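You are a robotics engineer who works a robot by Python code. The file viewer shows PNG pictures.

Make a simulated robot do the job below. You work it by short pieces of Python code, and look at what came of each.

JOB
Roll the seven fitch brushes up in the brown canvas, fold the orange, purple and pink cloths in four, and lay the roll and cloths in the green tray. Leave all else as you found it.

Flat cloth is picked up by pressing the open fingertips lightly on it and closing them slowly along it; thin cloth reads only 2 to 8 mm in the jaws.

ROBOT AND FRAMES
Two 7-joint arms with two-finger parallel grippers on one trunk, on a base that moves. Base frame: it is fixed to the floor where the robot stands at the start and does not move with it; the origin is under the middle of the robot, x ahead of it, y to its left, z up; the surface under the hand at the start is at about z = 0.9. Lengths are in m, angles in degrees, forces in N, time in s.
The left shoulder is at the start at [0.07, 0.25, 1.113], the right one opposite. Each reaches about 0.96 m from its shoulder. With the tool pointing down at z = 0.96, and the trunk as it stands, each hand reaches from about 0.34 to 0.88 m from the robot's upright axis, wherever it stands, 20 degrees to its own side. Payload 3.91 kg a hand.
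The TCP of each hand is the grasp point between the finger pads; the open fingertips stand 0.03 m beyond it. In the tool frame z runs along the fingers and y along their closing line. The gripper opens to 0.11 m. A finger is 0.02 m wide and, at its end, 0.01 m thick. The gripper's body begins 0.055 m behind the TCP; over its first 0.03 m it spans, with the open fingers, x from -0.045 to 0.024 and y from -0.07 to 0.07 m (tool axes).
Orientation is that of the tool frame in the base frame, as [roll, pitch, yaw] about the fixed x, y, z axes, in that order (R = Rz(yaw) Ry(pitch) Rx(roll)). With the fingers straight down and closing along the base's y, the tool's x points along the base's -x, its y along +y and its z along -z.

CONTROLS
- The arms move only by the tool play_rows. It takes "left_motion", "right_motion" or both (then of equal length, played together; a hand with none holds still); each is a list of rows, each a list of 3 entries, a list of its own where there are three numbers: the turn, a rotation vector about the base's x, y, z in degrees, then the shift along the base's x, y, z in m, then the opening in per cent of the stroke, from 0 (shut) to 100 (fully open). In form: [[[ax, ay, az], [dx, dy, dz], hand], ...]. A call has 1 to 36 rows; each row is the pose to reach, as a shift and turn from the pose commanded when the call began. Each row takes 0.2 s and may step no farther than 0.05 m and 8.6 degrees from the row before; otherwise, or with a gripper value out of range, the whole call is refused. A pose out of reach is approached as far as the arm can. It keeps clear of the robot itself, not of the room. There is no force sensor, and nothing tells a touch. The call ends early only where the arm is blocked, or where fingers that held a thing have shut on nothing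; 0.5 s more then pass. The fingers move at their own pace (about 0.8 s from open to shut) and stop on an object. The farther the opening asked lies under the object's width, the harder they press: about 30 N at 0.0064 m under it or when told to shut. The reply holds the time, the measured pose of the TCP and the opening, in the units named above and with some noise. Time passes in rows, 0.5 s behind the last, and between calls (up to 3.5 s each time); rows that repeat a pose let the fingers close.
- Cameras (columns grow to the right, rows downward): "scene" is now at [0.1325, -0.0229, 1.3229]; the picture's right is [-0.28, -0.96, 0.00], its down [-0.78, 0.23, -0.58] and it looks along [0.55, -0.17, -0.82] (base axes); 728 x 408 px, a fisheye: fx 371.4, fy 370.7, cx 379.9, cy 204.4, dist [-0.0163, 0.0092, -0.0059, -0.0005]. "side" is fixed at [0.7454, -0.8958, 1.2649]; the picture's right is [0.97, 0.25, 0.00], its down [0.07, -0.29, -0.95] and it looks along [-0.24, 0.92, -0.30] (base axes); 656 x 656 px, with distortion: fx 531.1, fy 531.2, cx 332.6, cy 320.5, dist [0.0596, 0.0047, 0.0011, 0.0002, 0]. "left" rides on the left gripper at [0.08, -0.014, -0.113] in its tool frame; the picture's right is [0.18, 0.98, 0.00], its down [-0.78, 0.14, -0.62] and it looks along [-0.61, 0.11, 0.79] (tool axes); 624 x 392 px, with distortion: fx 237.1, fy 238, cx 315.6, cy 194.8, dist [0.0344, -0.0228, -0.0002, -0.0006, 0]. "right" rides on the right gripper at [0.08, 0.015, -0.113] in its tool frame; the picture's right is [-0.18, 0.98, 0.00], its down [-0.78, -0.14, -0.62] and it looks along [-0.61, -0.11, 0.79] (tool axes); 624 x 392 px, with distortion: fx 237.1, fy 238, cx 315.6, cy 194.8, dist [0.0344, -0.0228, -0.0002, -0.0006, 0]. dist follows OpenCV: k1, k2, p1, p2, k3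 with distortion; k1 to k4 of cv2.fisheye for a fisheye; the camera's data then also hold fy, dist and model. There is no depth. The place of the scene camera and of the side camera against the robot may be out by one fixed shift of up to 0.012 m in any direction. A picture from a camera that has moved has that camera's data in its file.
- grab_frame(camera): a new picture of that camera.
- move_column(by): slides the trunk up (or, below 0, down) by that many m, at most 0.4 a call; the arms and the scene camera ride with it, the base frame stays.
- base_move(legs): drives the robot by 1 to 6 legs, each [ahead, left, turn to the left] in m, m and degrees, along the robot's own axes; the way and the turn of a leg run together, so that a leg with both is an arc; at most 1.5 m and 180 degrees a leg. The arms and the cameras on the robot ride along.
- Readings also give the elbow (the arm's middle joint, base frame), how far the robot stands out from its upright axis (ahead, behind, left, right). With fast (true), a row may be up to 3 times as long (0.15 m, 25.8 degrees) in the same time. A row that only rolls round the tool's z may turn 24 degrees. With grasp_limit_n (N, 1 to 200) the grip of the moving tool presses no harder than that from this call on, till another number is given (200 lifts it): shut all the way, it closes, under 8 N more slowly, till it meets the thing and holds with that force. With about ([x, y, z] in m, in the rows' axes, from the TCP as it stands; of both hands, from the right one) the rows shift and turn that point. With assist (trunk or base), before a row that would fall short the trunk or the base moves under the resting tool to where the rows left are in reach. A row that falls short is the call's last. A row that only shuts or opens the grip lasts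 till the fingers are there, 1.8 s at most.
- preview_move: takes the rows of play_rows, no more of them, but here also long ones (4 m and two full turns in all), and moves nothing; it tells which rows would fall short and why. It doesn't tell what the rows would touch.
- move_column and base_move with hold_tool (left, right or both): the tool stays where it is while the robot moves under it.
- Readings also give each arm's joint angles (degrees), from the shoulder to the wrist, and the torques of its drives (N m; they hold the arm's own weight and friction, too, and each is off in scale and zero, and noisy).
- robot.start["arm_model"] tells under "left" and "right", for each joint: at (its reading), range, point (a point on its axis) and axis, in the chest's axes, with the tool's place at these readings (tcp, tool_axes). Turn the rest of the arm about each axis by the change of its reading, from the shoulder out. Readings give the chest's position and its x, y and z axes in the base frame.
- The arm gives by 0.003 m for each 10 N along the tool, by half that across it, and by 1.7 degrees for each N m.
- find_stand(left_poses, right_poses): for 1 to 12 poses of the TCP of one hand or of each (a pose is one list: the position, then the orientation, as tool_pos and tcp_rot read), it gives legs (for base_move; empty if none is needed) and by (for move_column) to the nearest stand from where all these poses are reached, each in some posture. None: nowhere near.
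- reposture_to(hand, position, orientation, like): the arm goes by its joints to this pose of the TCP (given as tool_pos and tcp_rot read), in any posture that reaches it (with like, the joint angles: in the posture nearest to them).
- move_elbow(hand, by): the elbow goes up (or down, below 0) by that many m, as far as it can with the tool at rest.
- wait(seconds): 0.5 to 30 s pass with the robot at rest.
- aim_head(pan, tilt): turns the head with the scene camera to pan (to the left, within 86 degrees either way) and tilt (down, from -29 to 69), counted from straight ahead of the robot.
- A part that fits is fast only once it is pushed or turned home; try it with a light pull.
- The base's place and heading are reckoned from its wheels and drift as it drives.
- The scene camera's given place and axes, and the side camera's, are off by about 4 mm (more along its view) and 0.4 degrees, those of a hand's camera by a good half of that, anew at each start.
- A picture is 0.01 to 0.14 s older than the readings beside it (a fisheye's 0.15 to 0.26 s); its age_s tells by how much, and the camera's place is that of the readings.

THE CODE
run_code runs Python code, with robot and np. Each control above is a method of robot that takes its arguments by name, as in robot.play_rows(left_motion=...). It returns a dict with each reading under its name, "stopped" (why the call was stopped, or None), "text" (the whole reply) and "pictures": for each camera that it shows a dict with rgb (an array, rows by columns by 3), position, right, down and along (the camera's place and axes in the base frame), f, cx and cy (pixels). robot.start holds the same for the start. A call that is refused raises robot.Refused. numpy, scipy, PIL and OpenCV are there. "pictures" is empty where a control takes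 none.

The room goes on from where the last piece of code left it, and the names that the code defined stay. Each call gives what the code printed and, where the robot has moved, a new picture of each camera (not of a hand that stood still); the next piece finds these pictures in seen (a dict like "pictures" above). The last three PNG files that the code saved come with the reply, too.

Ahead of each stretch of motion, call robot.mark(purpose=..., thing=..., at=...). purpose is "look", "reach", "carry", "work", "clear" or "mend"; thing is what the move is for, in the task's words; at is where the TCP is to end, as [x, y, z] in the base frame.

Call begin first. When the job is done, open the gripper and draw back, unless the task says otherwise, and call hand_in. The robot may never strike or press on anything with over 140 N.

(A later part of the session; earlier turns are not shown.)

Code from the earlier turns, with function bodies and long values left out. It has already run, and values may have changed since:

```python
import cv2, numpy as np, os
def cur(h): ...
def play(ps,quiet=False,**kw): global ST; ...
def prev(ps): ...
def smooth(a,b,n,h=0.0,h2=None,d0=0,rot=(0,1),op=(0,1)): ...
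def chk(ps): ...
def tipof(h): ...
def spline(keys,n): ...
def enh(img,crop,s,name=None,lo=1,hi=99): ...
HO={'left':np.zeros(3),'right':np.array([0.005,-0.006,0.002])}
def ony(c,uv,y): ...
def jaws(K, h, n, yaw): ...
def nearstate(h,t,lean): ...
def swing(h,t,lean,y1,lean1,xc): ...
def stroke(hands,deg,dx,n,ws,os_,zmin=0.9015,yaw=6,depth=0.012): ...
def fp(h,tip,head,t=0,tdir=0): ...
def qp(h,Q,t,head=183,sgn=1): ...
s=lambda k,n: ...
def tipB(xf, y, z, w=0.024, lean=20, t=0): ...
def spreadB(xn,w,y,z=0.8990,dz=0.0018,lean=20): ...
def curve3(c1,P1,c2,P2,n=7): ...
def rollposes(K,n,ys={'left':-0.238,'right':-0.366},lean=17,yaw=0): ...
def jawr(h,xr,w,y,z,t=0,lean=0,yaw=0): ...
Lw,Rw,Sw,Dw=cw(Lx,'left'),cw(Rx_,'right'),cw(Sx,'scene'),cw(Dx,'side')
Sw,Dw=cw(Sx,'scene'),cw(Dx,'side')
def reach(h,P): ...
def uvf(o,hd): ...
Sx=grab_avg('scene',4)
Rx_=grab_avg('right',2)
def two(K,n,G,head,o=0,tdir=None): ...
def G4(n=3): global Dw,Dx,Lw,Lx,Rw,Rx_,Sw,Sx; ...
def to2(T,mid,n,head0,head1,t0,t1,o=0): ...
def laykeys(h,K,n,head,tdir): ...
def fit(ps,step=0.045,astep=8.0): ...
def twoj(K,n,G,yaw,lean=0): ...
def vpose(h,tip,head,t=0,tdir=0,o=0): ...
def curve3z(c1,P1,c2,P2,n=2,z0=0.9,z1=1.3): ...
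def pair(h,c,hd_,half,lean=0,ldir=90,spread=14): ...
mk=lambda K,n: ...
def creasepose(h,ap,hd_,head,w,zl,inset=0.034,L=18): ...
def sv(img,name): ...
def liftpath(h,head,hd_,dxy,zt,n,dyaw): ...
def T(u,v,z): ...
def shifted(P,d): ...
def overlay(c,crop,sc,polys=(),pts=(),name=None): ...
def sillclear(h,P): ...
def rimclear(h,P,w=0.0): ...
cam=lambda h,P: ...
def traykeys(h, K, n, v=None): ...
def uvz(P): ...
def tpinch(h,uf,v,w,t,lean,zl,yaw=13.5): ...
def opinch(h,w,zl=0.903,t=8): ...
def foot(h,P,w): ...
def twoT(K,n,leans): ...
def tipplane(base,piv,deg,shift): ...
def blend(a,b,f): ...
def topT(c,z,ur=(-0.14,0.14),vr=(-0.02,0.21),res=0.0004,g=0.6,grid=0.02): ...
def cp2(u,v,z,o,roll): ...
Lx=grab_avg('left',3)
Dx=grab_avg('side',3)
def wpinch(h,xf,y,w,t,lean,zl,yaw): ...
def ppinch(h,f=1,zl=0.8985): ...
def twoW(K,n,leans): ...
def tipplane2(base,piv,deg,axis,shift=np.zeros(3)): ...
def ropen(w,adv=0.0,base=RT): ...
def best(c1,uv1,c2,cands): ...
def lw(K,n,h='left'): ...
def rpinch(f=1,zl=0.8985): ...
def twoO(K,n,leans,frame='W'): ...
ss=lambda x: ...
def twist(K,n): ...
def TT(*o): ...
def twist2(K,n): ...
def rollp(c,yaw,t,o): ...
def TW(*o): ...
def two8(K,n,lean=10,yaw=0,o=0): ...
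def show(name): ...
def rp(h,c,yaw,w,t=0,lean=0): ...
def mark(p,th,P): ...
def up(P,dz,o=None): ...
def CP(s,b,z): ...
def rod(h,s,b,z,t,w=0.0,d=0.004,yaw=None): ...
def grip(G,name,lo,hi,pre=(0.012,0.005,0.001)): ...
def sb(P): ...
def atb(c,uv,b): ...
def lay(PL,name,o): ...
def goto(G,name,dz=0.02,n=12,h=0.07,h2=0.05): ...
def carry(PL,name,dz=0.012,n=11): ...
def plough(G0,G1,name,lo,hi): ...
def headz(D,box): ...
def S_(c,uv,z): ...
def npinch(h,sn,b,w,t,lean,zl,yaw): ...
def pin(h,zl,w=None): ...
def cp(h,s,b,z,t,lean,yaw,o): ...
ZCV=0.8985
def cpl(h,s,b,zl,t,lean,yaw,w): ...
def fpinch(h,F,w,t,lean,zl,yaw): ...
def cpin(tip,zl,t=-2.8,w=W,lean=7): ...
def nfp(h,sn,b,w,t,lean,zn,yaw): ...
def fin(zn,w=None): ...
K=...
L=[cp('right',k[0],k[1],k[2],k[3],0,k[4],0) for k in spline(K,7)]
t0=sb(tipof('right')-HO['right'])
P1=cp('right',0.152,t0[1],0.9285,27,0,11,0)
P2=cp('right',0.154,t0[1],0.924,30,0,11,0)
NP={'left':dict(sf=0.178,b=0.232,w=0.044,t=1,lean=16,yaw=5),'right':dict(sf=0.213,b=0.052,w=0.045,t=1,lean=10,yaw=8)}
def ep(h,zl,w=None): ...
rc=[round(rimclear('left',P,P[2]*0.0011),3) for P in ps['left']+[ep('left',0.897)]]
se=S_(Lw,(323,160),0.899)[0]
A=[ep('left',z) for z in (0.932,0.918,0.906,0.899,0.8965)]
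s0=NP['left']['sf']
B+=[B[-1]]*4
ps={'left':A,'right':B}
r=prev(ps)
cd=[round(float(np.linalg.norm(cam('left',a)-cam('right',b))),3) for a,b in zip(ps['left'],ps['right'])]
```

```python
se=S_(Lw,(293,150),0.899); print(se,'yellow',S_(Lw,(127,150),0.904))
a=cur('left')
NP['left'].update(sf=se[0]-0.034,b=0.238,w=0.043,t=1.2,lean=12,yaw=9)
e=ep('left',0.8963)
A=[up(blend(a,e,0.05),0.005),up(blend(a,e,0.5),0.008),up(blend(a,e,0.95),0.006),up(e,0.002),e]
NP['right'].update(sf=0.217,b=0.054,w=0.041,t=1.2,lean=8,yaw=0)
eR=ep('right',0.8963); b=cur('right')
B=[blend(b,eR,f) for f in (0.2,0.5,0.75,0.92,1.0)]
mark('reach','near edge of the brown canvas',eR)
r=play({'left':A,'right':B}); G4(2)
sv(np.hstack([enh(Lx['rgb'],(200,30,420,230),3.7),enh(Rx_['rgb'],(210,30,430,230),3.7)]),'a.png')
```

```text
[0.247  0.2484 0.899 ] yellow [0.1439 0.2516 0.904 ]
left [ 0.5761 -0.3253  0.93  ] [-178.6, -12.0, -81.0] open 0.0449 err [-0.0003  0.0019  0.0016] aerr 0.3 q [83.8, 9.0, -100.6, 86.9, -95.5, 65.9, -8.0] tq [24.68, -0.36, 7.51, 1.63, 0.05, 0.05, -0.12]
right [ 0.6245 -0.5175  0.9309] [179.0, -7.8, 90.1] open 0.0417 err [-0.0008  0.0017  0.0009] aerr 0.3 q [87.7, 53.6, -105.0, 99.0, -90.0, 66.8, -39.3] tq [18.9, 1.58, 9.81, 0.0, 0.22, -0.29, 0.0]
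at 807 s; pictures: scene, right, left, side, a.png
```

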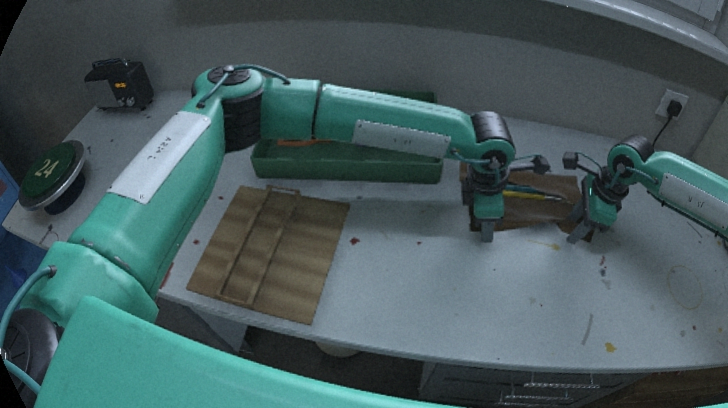

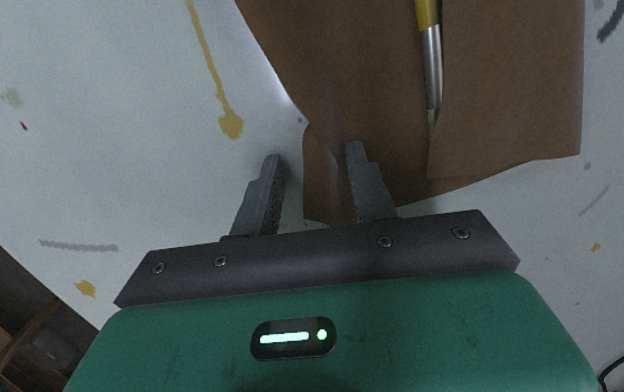

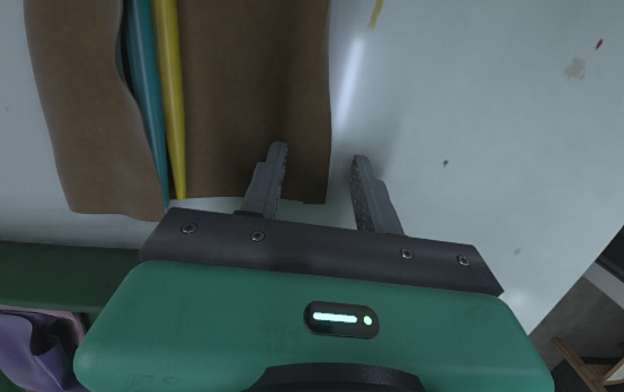

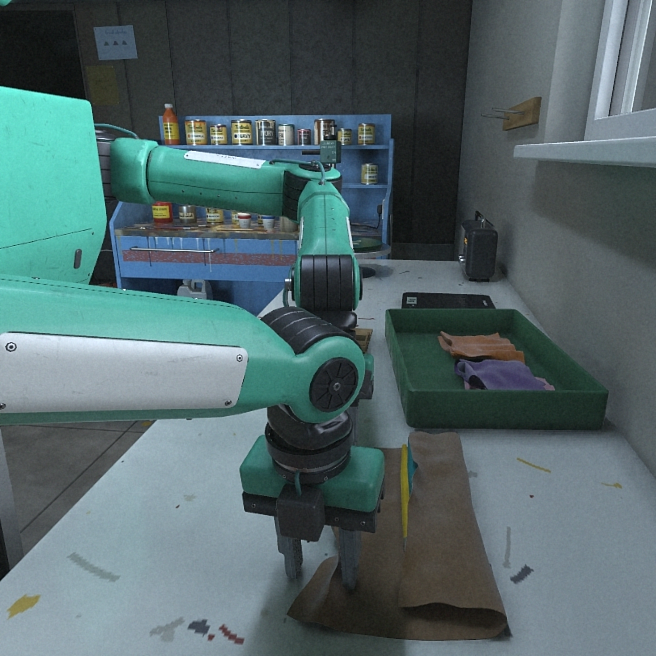

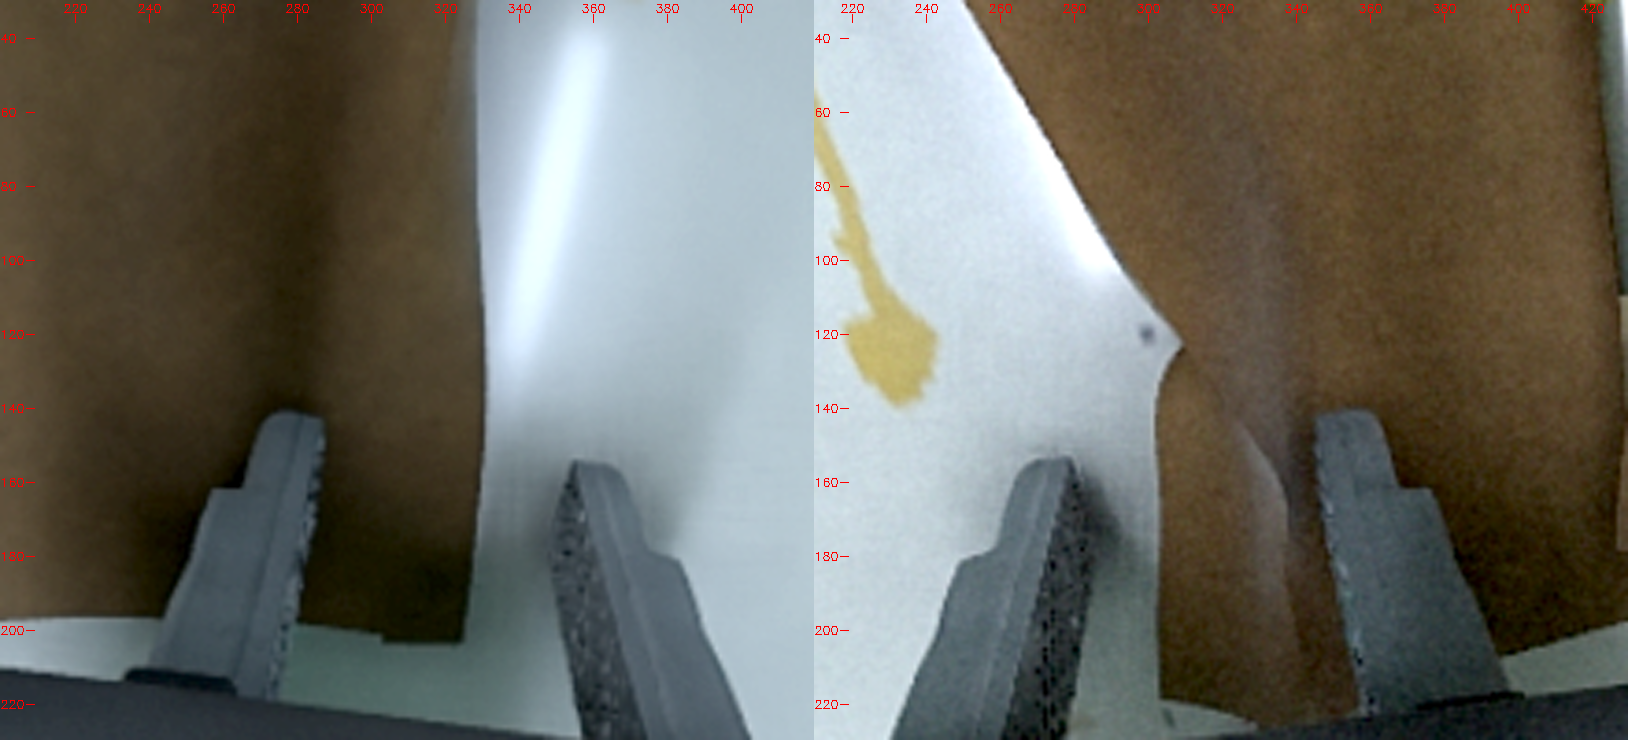

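```python
ps={}
for h,zl in (('left',0.8960),('right',0.8952)):
    ws=np.linspace(NP[h]['w'],0.004,8)[1:]
    L=[ep(h,zl,w) for w in ws]; L[-1]=up(L[-1],0,0); L+=[L[-1]]; ps[h]=L
mark('reach','near edge of the brown canvas',ps['right'][-1])
r=play(ps); G4(2)
sv(np.hstack([enh(Lx['rgb'],(150,0,410,230),3.2),enh(Rx_['rgb'],(230,0,490,230),3.2)]),'a.png'); enh(Dx['rgb'],(270,420,540,656),3.7,'b.png');
```

```text
left [ 0.5949 -0.3226  0.9302] [-178.7, -12.0, -81.2] open 0.0021 err [-0.0007  0.0016  0.0025] aerr 0.1 q [83.5, 8.3, -100.0, 82.9, -94.0, 66.3, -11.8] tq [23.57, 0.57, 6.01, 0.91, -0.37, 0.15, 0.01]
right [ 0.6429 -0.5178  0.9311] [178.7, -8.2, 90.2] open 0.0021 err [-0.0009  0.0014  0.0026] aerr 0.2 q [87.2, 52.1, -104.2, 95.2, -88.8, 66.7, -41.8] tq [17.67, 1.1, 8.21, -0.34, -0.15, -0.16, 0.0]
at 809 s; pictures: scene, right, left, side, a.png, b.png
```

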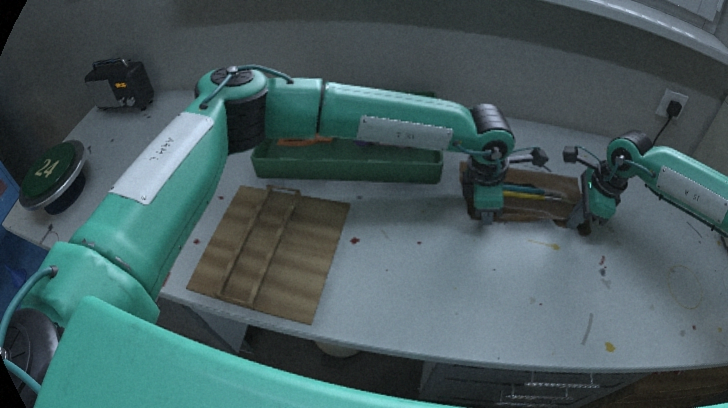

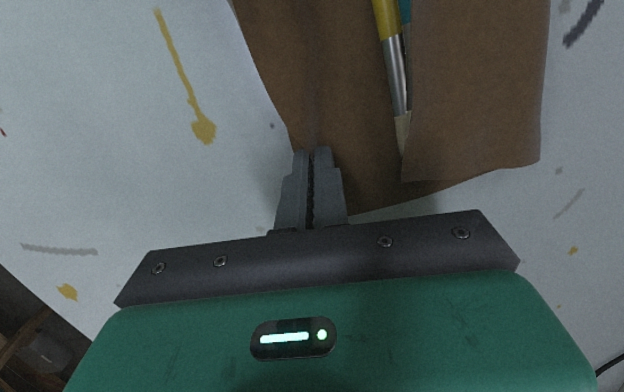

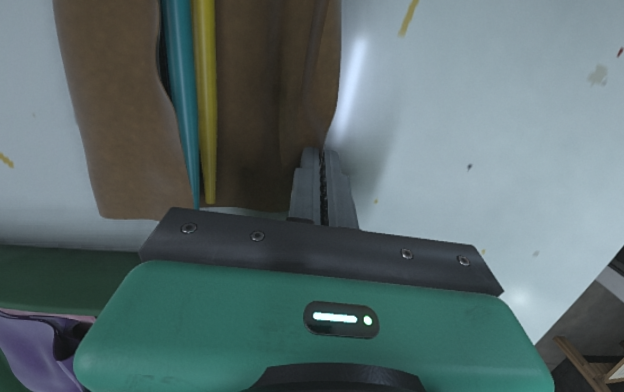

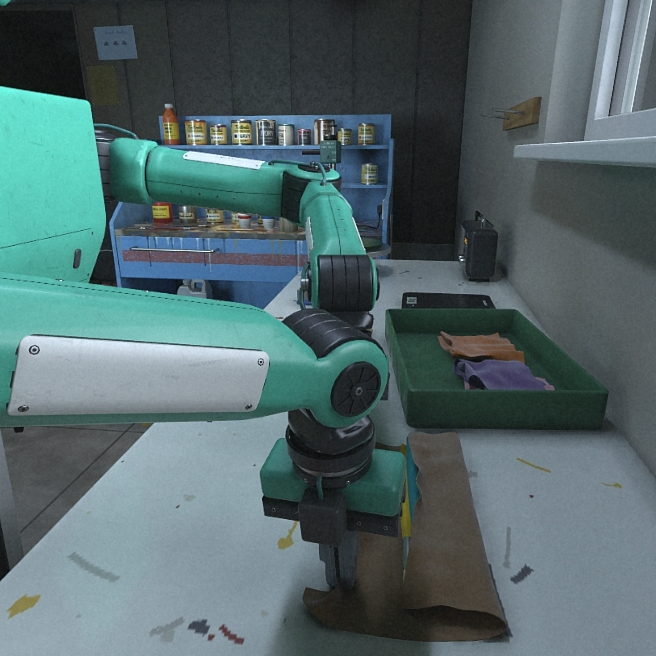

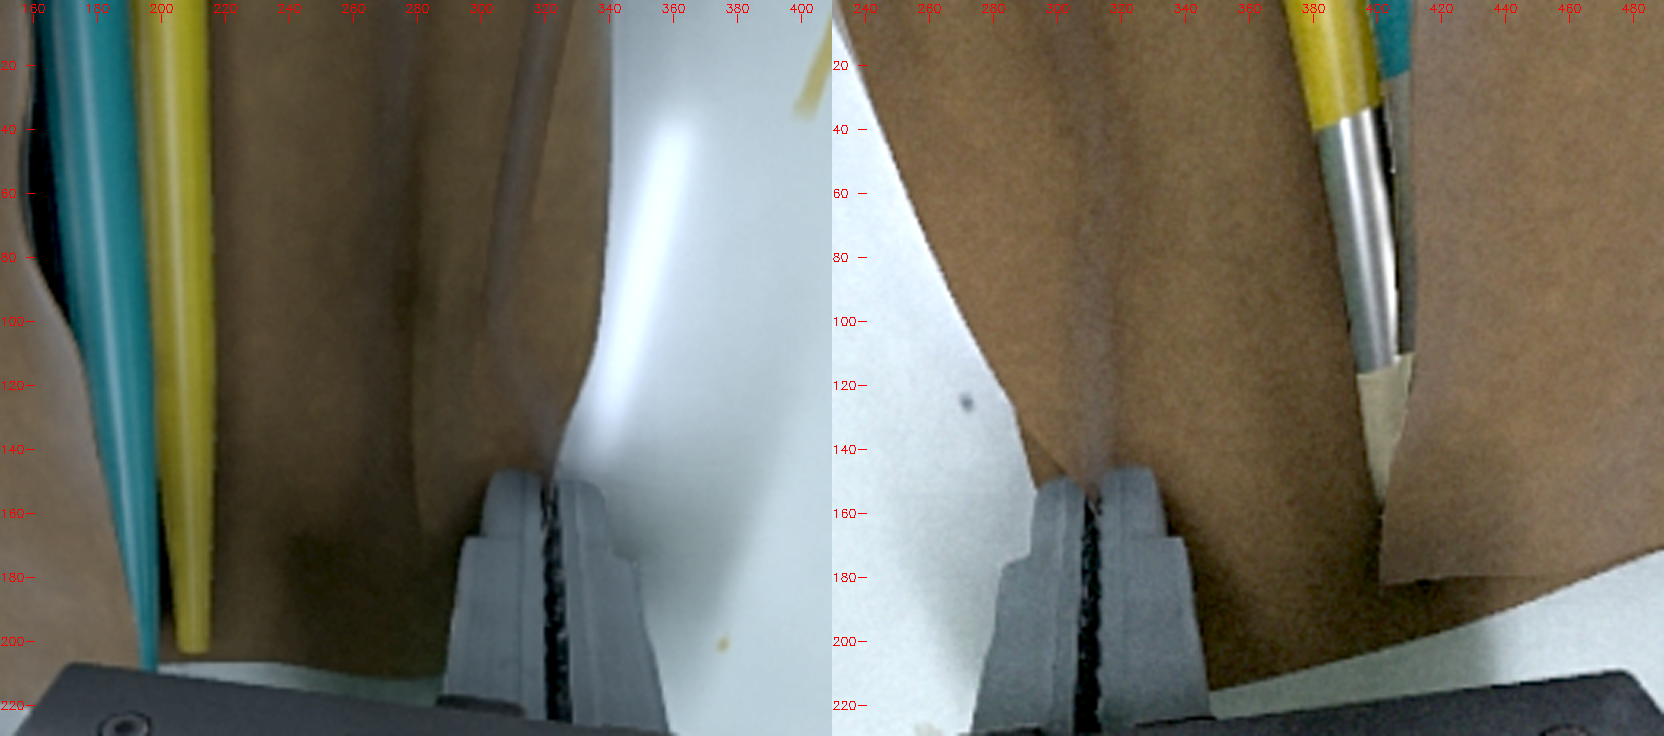

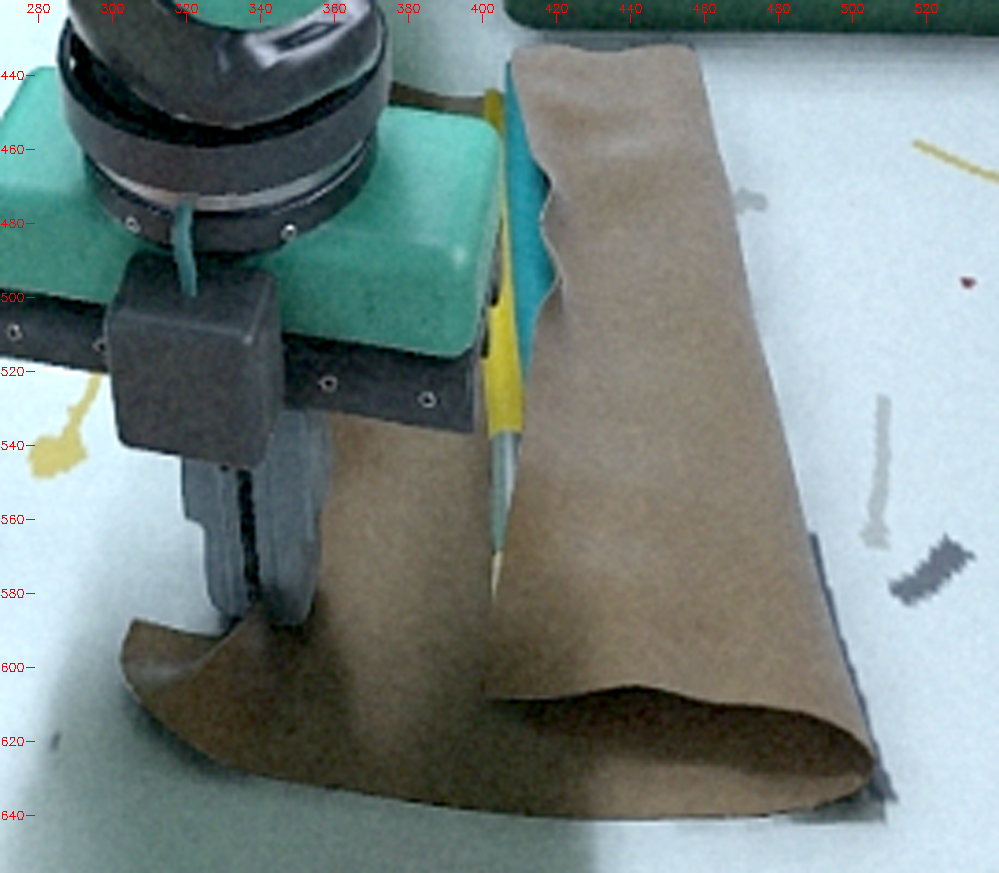

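```python
YL=S_(Lw,(208,130),0.904)[0]; YR=S_(Rw,(399,110),0.904)[0]; print(YL,YR)
KF={}; FS={}
for h,Y,sl in (('left',YL,0.004),('right',YR,0.002)):
    t0=sb(tipof(h)-HO[h]); L=t0[0]-Y+sl; d=NP[h]; print(h,t0,L); db=0.002 if h=='left' else -0.002
    K=[(t0[0],t0[1],t0[2]-ZCV,d['t'],d['yaw']),(Y+0.86*L,t0[1],0.45*L,0,0.5*(d['yaw']+12)),(Y+0.45*L,t0[1]+db,0.85*L,-2,11),(Y-0.003,t0[1]+db,0.97*L,-4,12),(Y-0.033,t0[1]+db,0.80*L+0.002,-6,12)]
    KF[h]=[cp(h,k[0],k[1],ZCV+k[2],k[3],d['lean'],k[4],0) for k in spline(K,12)]
chk(KF); r=prev(KF)
def look(cl=(130,0,430,230),cr=(200,0,500,230),cd=(320,390,560,656)):
    G4(2); sv(np.hstack([enh(Lx['rgb'],cl,2.8),enh(Rx_['rgb'],cr,2.8)]),'a.png'); enh(Dx['rgb'],cd,3.8,'b.png'); enh(Sx['rgb'],(440,120,630,250),5.5,'c.png')
if 'every row' in r['text']:
    mark('work','roll the brushes up in the brown canvas',KF['right'][-1])
    r=play(KF); look(cl=(190,0,490,230),cr=(130,0,430,230))
```

```text
0.1472 0.1602
left [0.215  0.2382 0.8983] 0.0718
right [0.2189 0.0545 0.8968] 0.060700000000000004
left 12 max step 0.016 max turn 0.8
right 12 max step 0.013 max turn 2.1
every row is in reach
left [ 0.6953 -0.2946  0.9875] [174.2, -12.1, -76.8] open 0.0021 err [-0.0007  0.0017  0.0004] aerr 0.4 q [85.3, 3.4, -93.0, 58.3, -81.4, 76.8, -30.1] tq [29.29, -0.12, 6.61, 0.68, 0.09, -0.19, -0.07]
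right [ 0.736  -0.4953  0.9811] [-173.9, -7.9, 101.2] open 0.0021 err [-0.0016  0.0022  0.0005] aerr 0.1 q [89.4, 37.3, -100.4, 68.4, -76.8, 81.9, -66.3] tq [24.77, 1.0, 9.07, -0.56, 0.34, -0.17, -0.14]
at 812 s; pictures: scene, right, left, side, a.png, b.png, c.png
```

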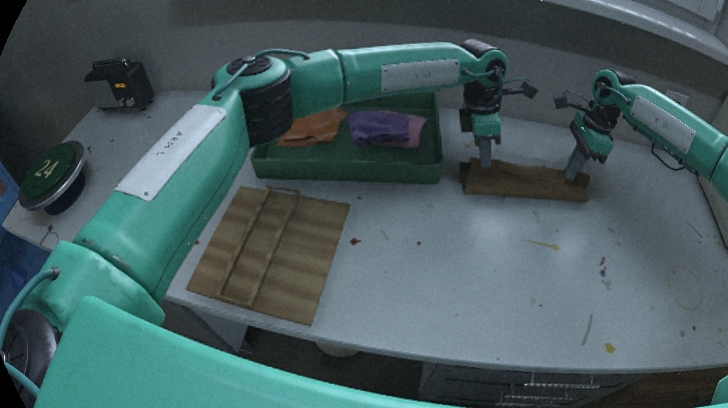

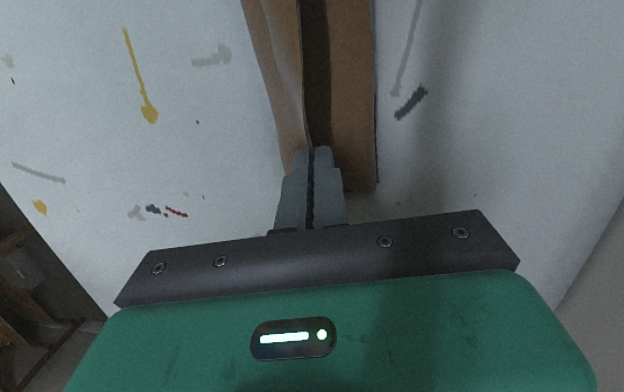

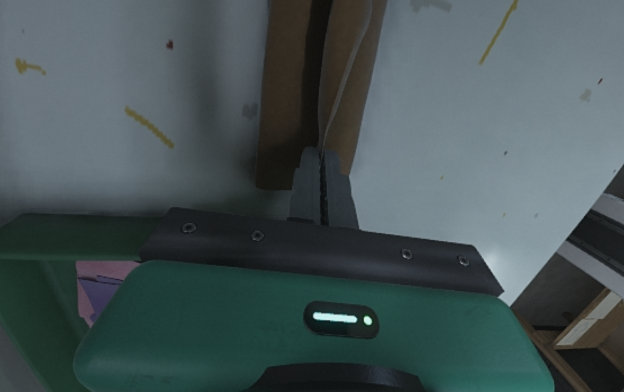

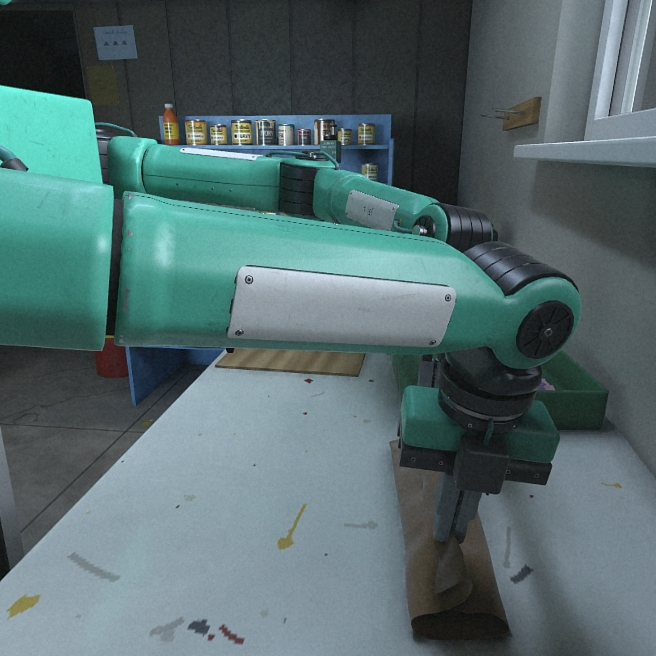

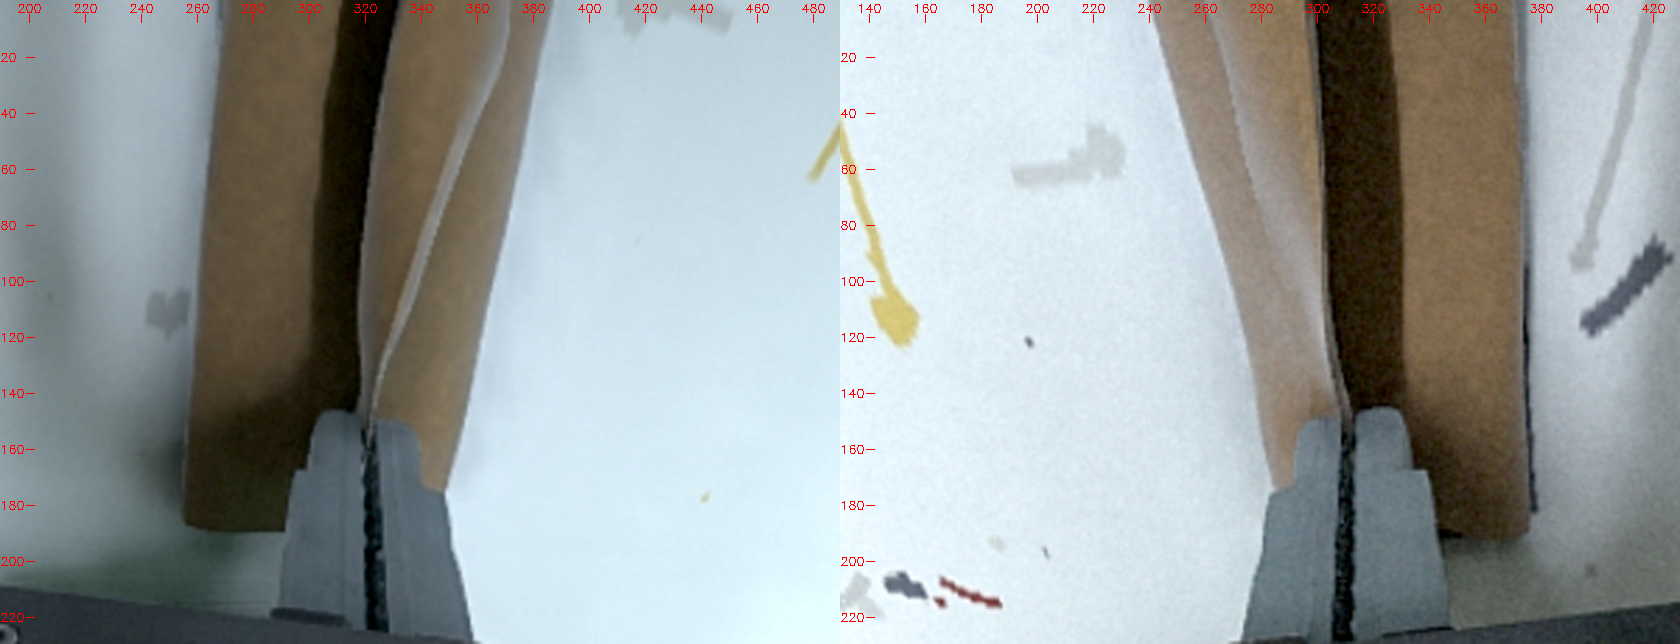

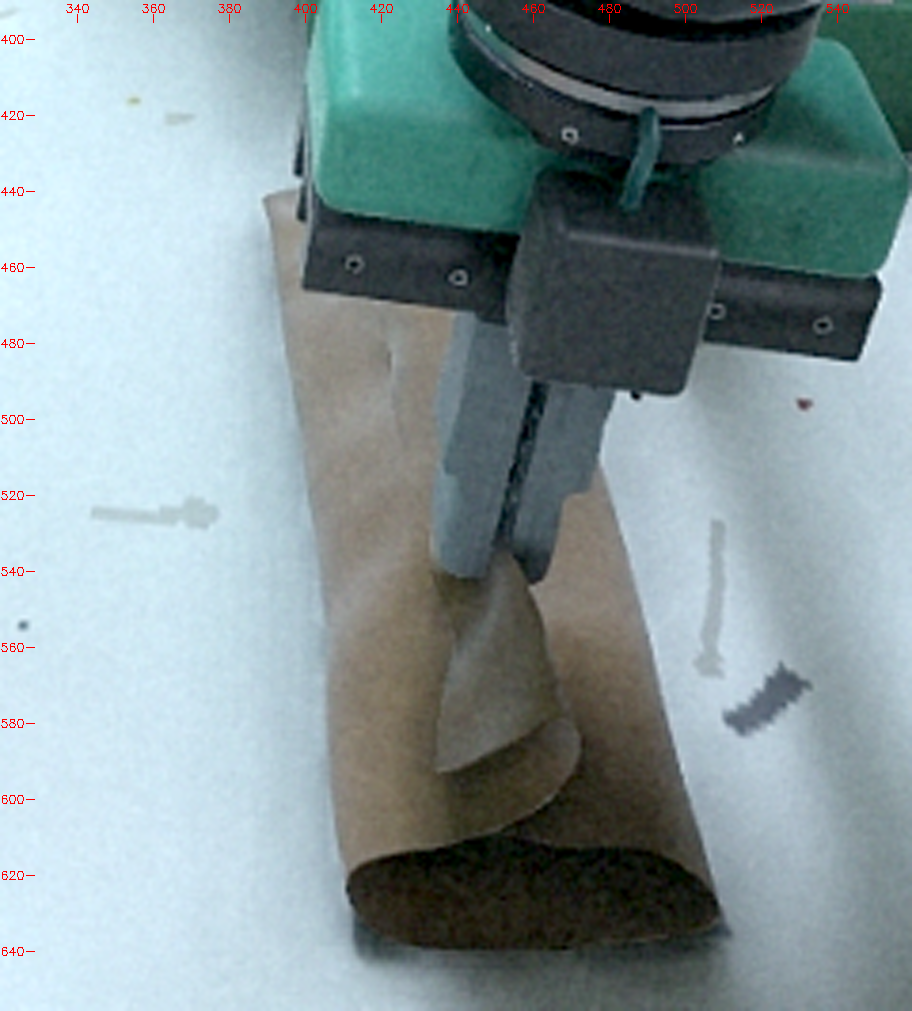

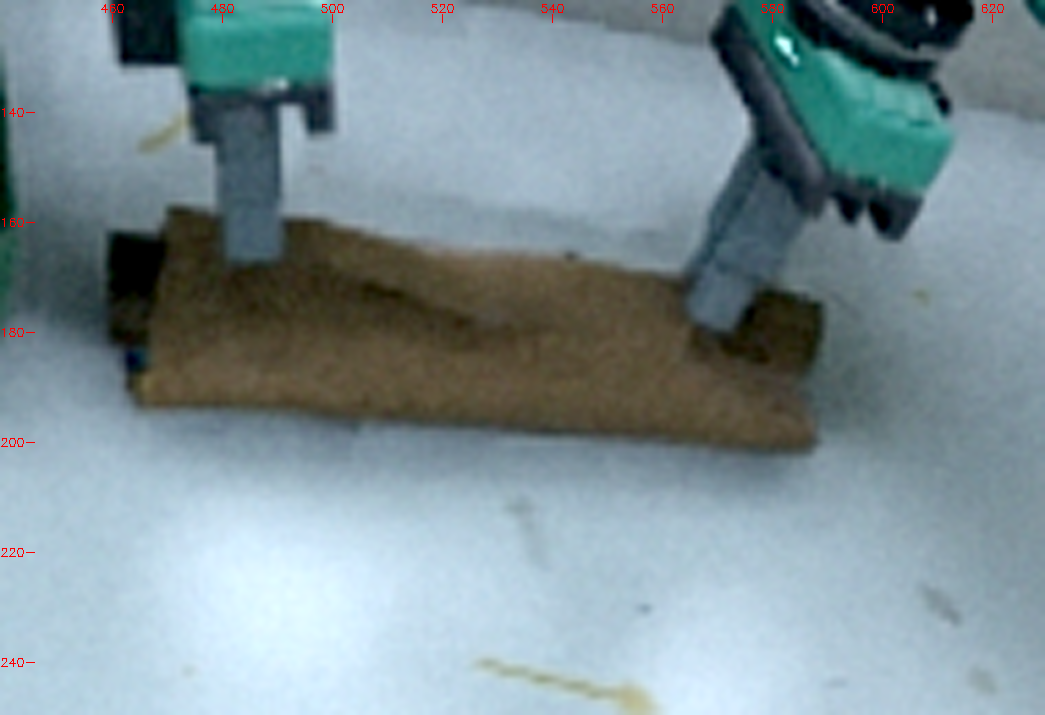

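```python
print('left end',S_(Lw,(256,180),0.908),S_(Lw,(352,160),0.91),'mid',S_(Lw,(267,10),0.908),S_(Lw,(385,10),0.91),'right',S_(Rw,(375,180),0.908),S_(Rw,(282,160),0.91),S_(Rw,(372,10),0.908),S_(Rw,(244,10),0.91))
KF={}
for h,(s1,z1) in (('left',(0.074,0.037)),('right',(0.088,0.035))):
    t0=sb(tipof(h)-HO[h]); d=NP[h]
    K=[(t0[0],t0[1],t0[2]-ZCV,-6),(0.5*(t0[0]+s1),t0[1],0.5*(t0[2]-ZCV+z1)+0.001,-7),(s1,t0[1],z1,-8)]
    KF[h]=[cp(h,k[0],k[1],ZCV+k[2],k[3],d['lean']+(3 if h=='left' else 0)*(i+1)/7,12,0) for i,k in enumerate(spline(K,7))]
chk(KF); r=prev(KF)
if 'every row' in r['text']:
    mark('work','roll the brushes up in the brown canvas',KF['right'][-1])
    r=play(KF); look(cl=(190,0,490,230),cr=(130,0,430,230))
```

```text
left end [0.0714 0.2823 0.908 ] [0.1568 0.2553 0.91  ] mid [0.0766 0.157  0.908 ] [0.1583 0.1445 0.91  ] right [0.0888 0.0105 0.908 ] [0.1661 0.0438 0.91  ] [0.0793 0.1301 0.908 ] [0.16   0.1494 0.91  ]
left 7 max step 0.007 max turn 0.5
right 7 max step 0.006 max turn 0.3
every row is in reach
left [ 0.7356 -0.2827  0.9644] [171.8, -14.6, -75.8] open 0.0021 err [0.0001 0.0018 0.0002] aerr 0.3 q [82.4, -1.2, -91.0, 42.9, -78.9, 77.5, -41.2] tq [30.04, -0.08, 5.35, 1.12, 0.21, -0.12, -0.02]
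right [ 0.7758 -0.4861  0.9655] [-172.1, -8.0, 100.9] open 0.002 err [-0.0008  0.0013  0.0006] aerr 0.2 q [87.0, 29.4, -99.7, 53.2, -75.5, 84.4, -73.2] tq [26.55, 0.57, 8.04, -0.95, 0.26, 0.0, -0.11]
at 814 s; pictures: scene, right, left, side, a.png, b.png, c.png
```

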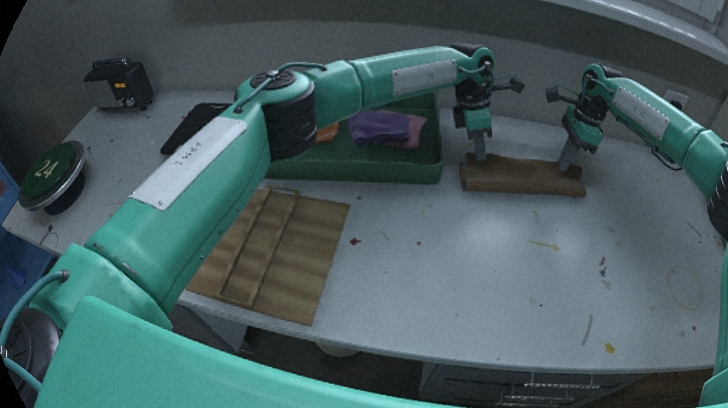

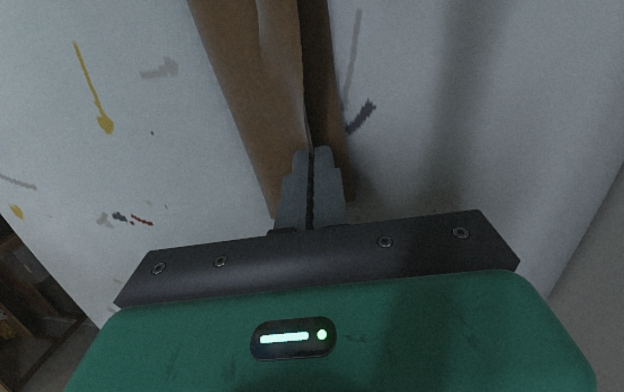

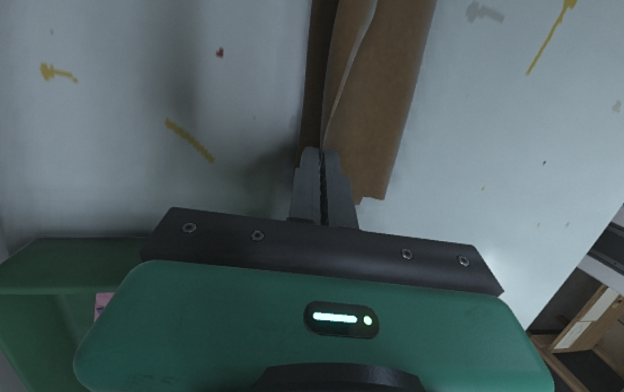

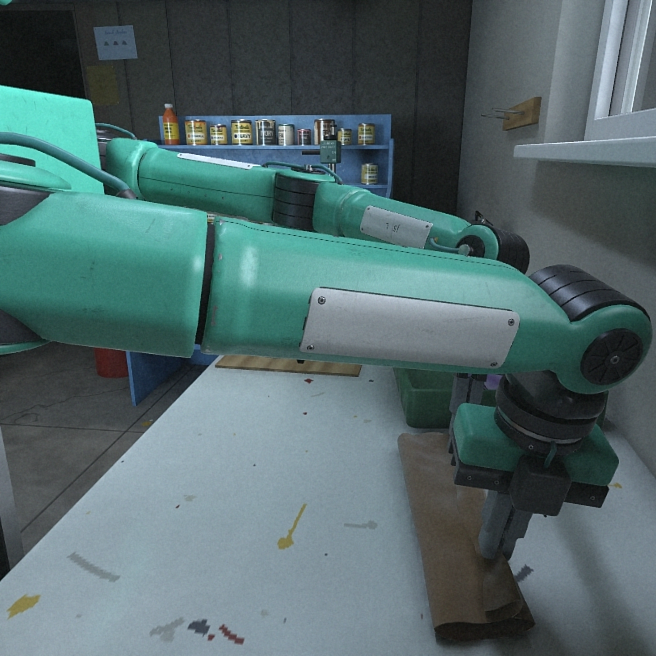

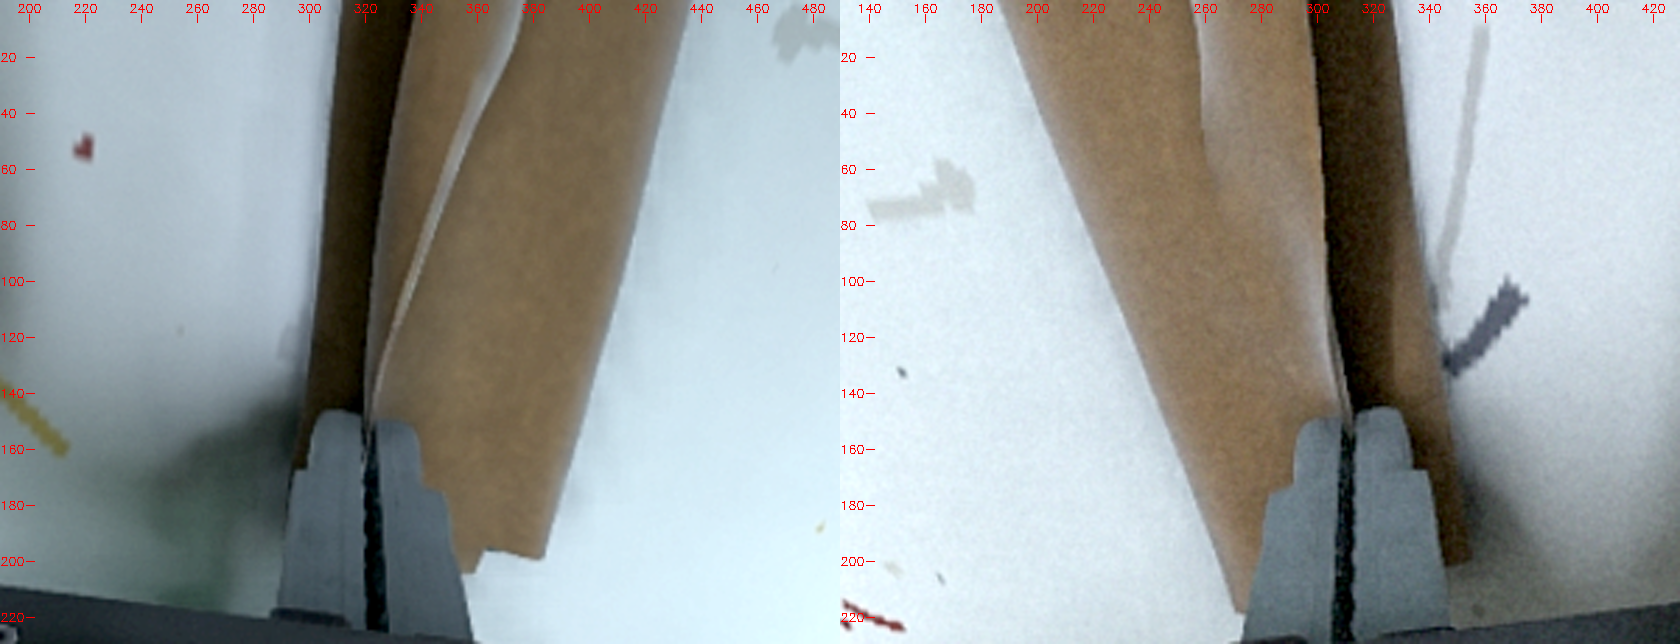

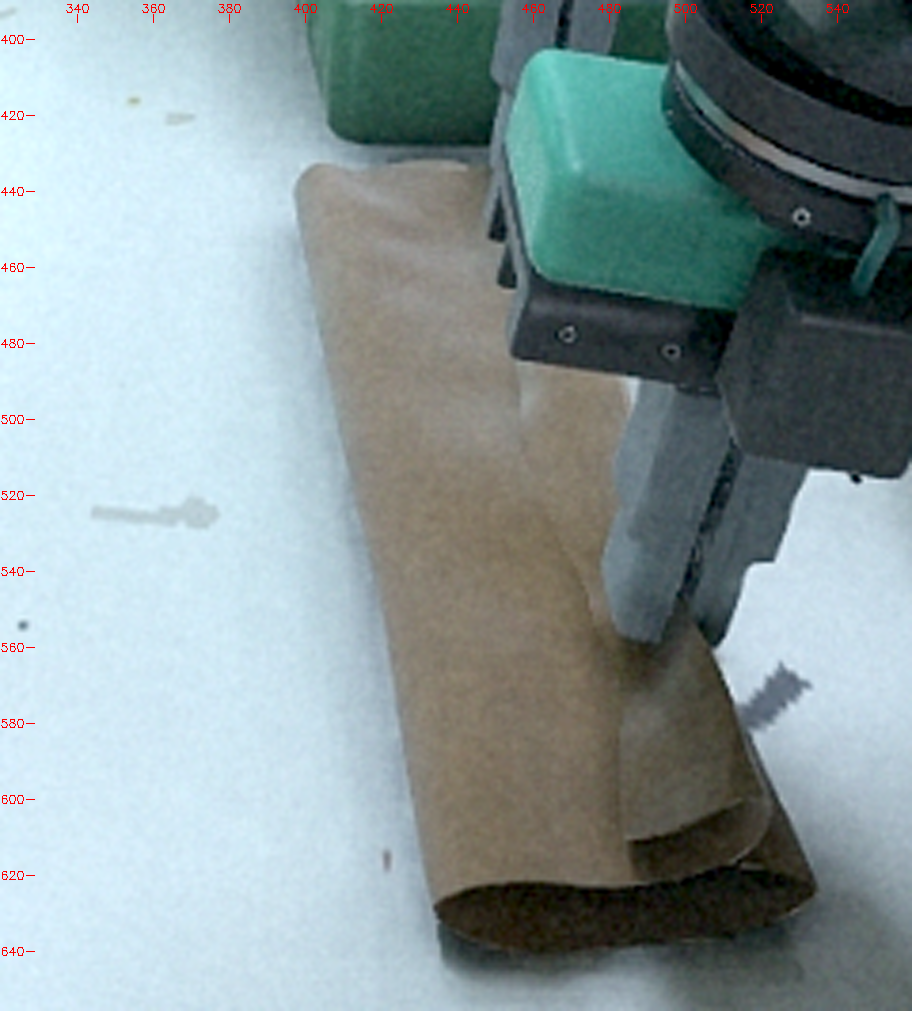

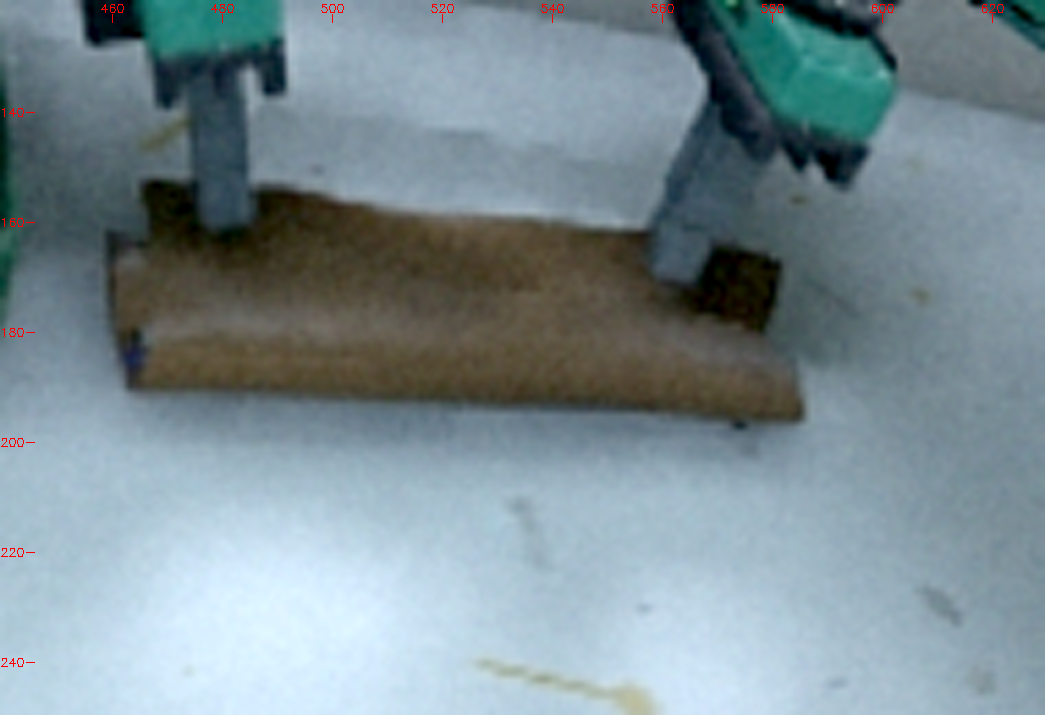

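```python
def widths(Lpts,Rpts):
    print('L',[tuple(S_(Lw,uv,0.91)[:2]) for uv in Lpts]); print('R',[tuple(S_(Rw,uv,0.91)[:2]) for uv in Rpts])
widths([(298,145),(394,160),(309,10),(432,10)],[(353,190),(265,195),(327,10),(192,10)])
KF={}
for h,(s1,z1,le) in (('left',(0.040,0.028,18)),('right',(0.047,0.026,10))):
    t0=sb(tipof(h)-HO[h]); le0=15 if h=='left' else 8
    K=[(t0[0],t0[1],t0[2]-ZCV,-8,le0),(0.5*(t0[0]+s1),t0[1],t0[2]-ZCV-0.002,-5,0.5*(le0+le)),(s1,t0[1],z1,-2,le)]
    KF[h]=[cp(h,k[0],k[1],ZCV+k[2],k[3],k[4],12,0) for i,k in enumerate(spline(K,6))]
chk(KF); r=prev(KF); print(min(sillclear(h,P) for h in KF for P in KF[h]),rimclear('left',KF['left'][-1]))
if 'every row' in r['text'] and min(sillclear(h,P) for h in KF for P in KF[h])>0.02:
    mark('work','roll the brushes up in the brown canvas',KF['right'][-1])
    r=play(KF); look(cl=(220,0,520,230),cr=(110,0,410,230),cd=(370,390,610,656))
```

```text
L [(np.float64(0.0643), np.float64(0.2395)), (np.float64(0.1473), np.float64(0.2448)), (np.float64(0.0628), np.float64(0.1559)), (np.float64(0.1454), np.float64(0.1415))]
R [(np.float64(0.0689), np.float64(0.0131)), (np.float64(0.1477), np.float64(0.0182)), (np.float64(0.0668), np.float64(0.1339)), (np.float64(0.1493), np.float64(0.1541))]
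left 6 max step 0.006 max turn 1.1
right 6 max step 0.007 max turn 1.1
every row is in reach
0.049583486679036774 0.045297306160500324
left [ 0.765  -0.2727  0.9547] [177.9, -18.2, -77.3] open 0.0021 err [-0.0002  0.0025 -0.0003] aerr 0.2 q [81.5, -1.0, -90.6, 40.3, -80.9, 71.2, -45.3] tq [30.38, -0.45, 5.26, 1.45, 0.22, -0.05, -0.09]
right [ 0.8137 -0.4763  0.9563] [-177.8, -9.8, 101.8] open 0.002 err [0.0003 0.0025 0.0003] aerr 0.3 q [85.3, 25.4, -97.9, 44.3, -75.9, 79.9, -78.8] tq [27.07, 0.89, 6.63, -0.38, 0.18, -0.11, -0.03]
at 816 s; pictures: scene, right, left, side, a.png, b.png, c.png
```

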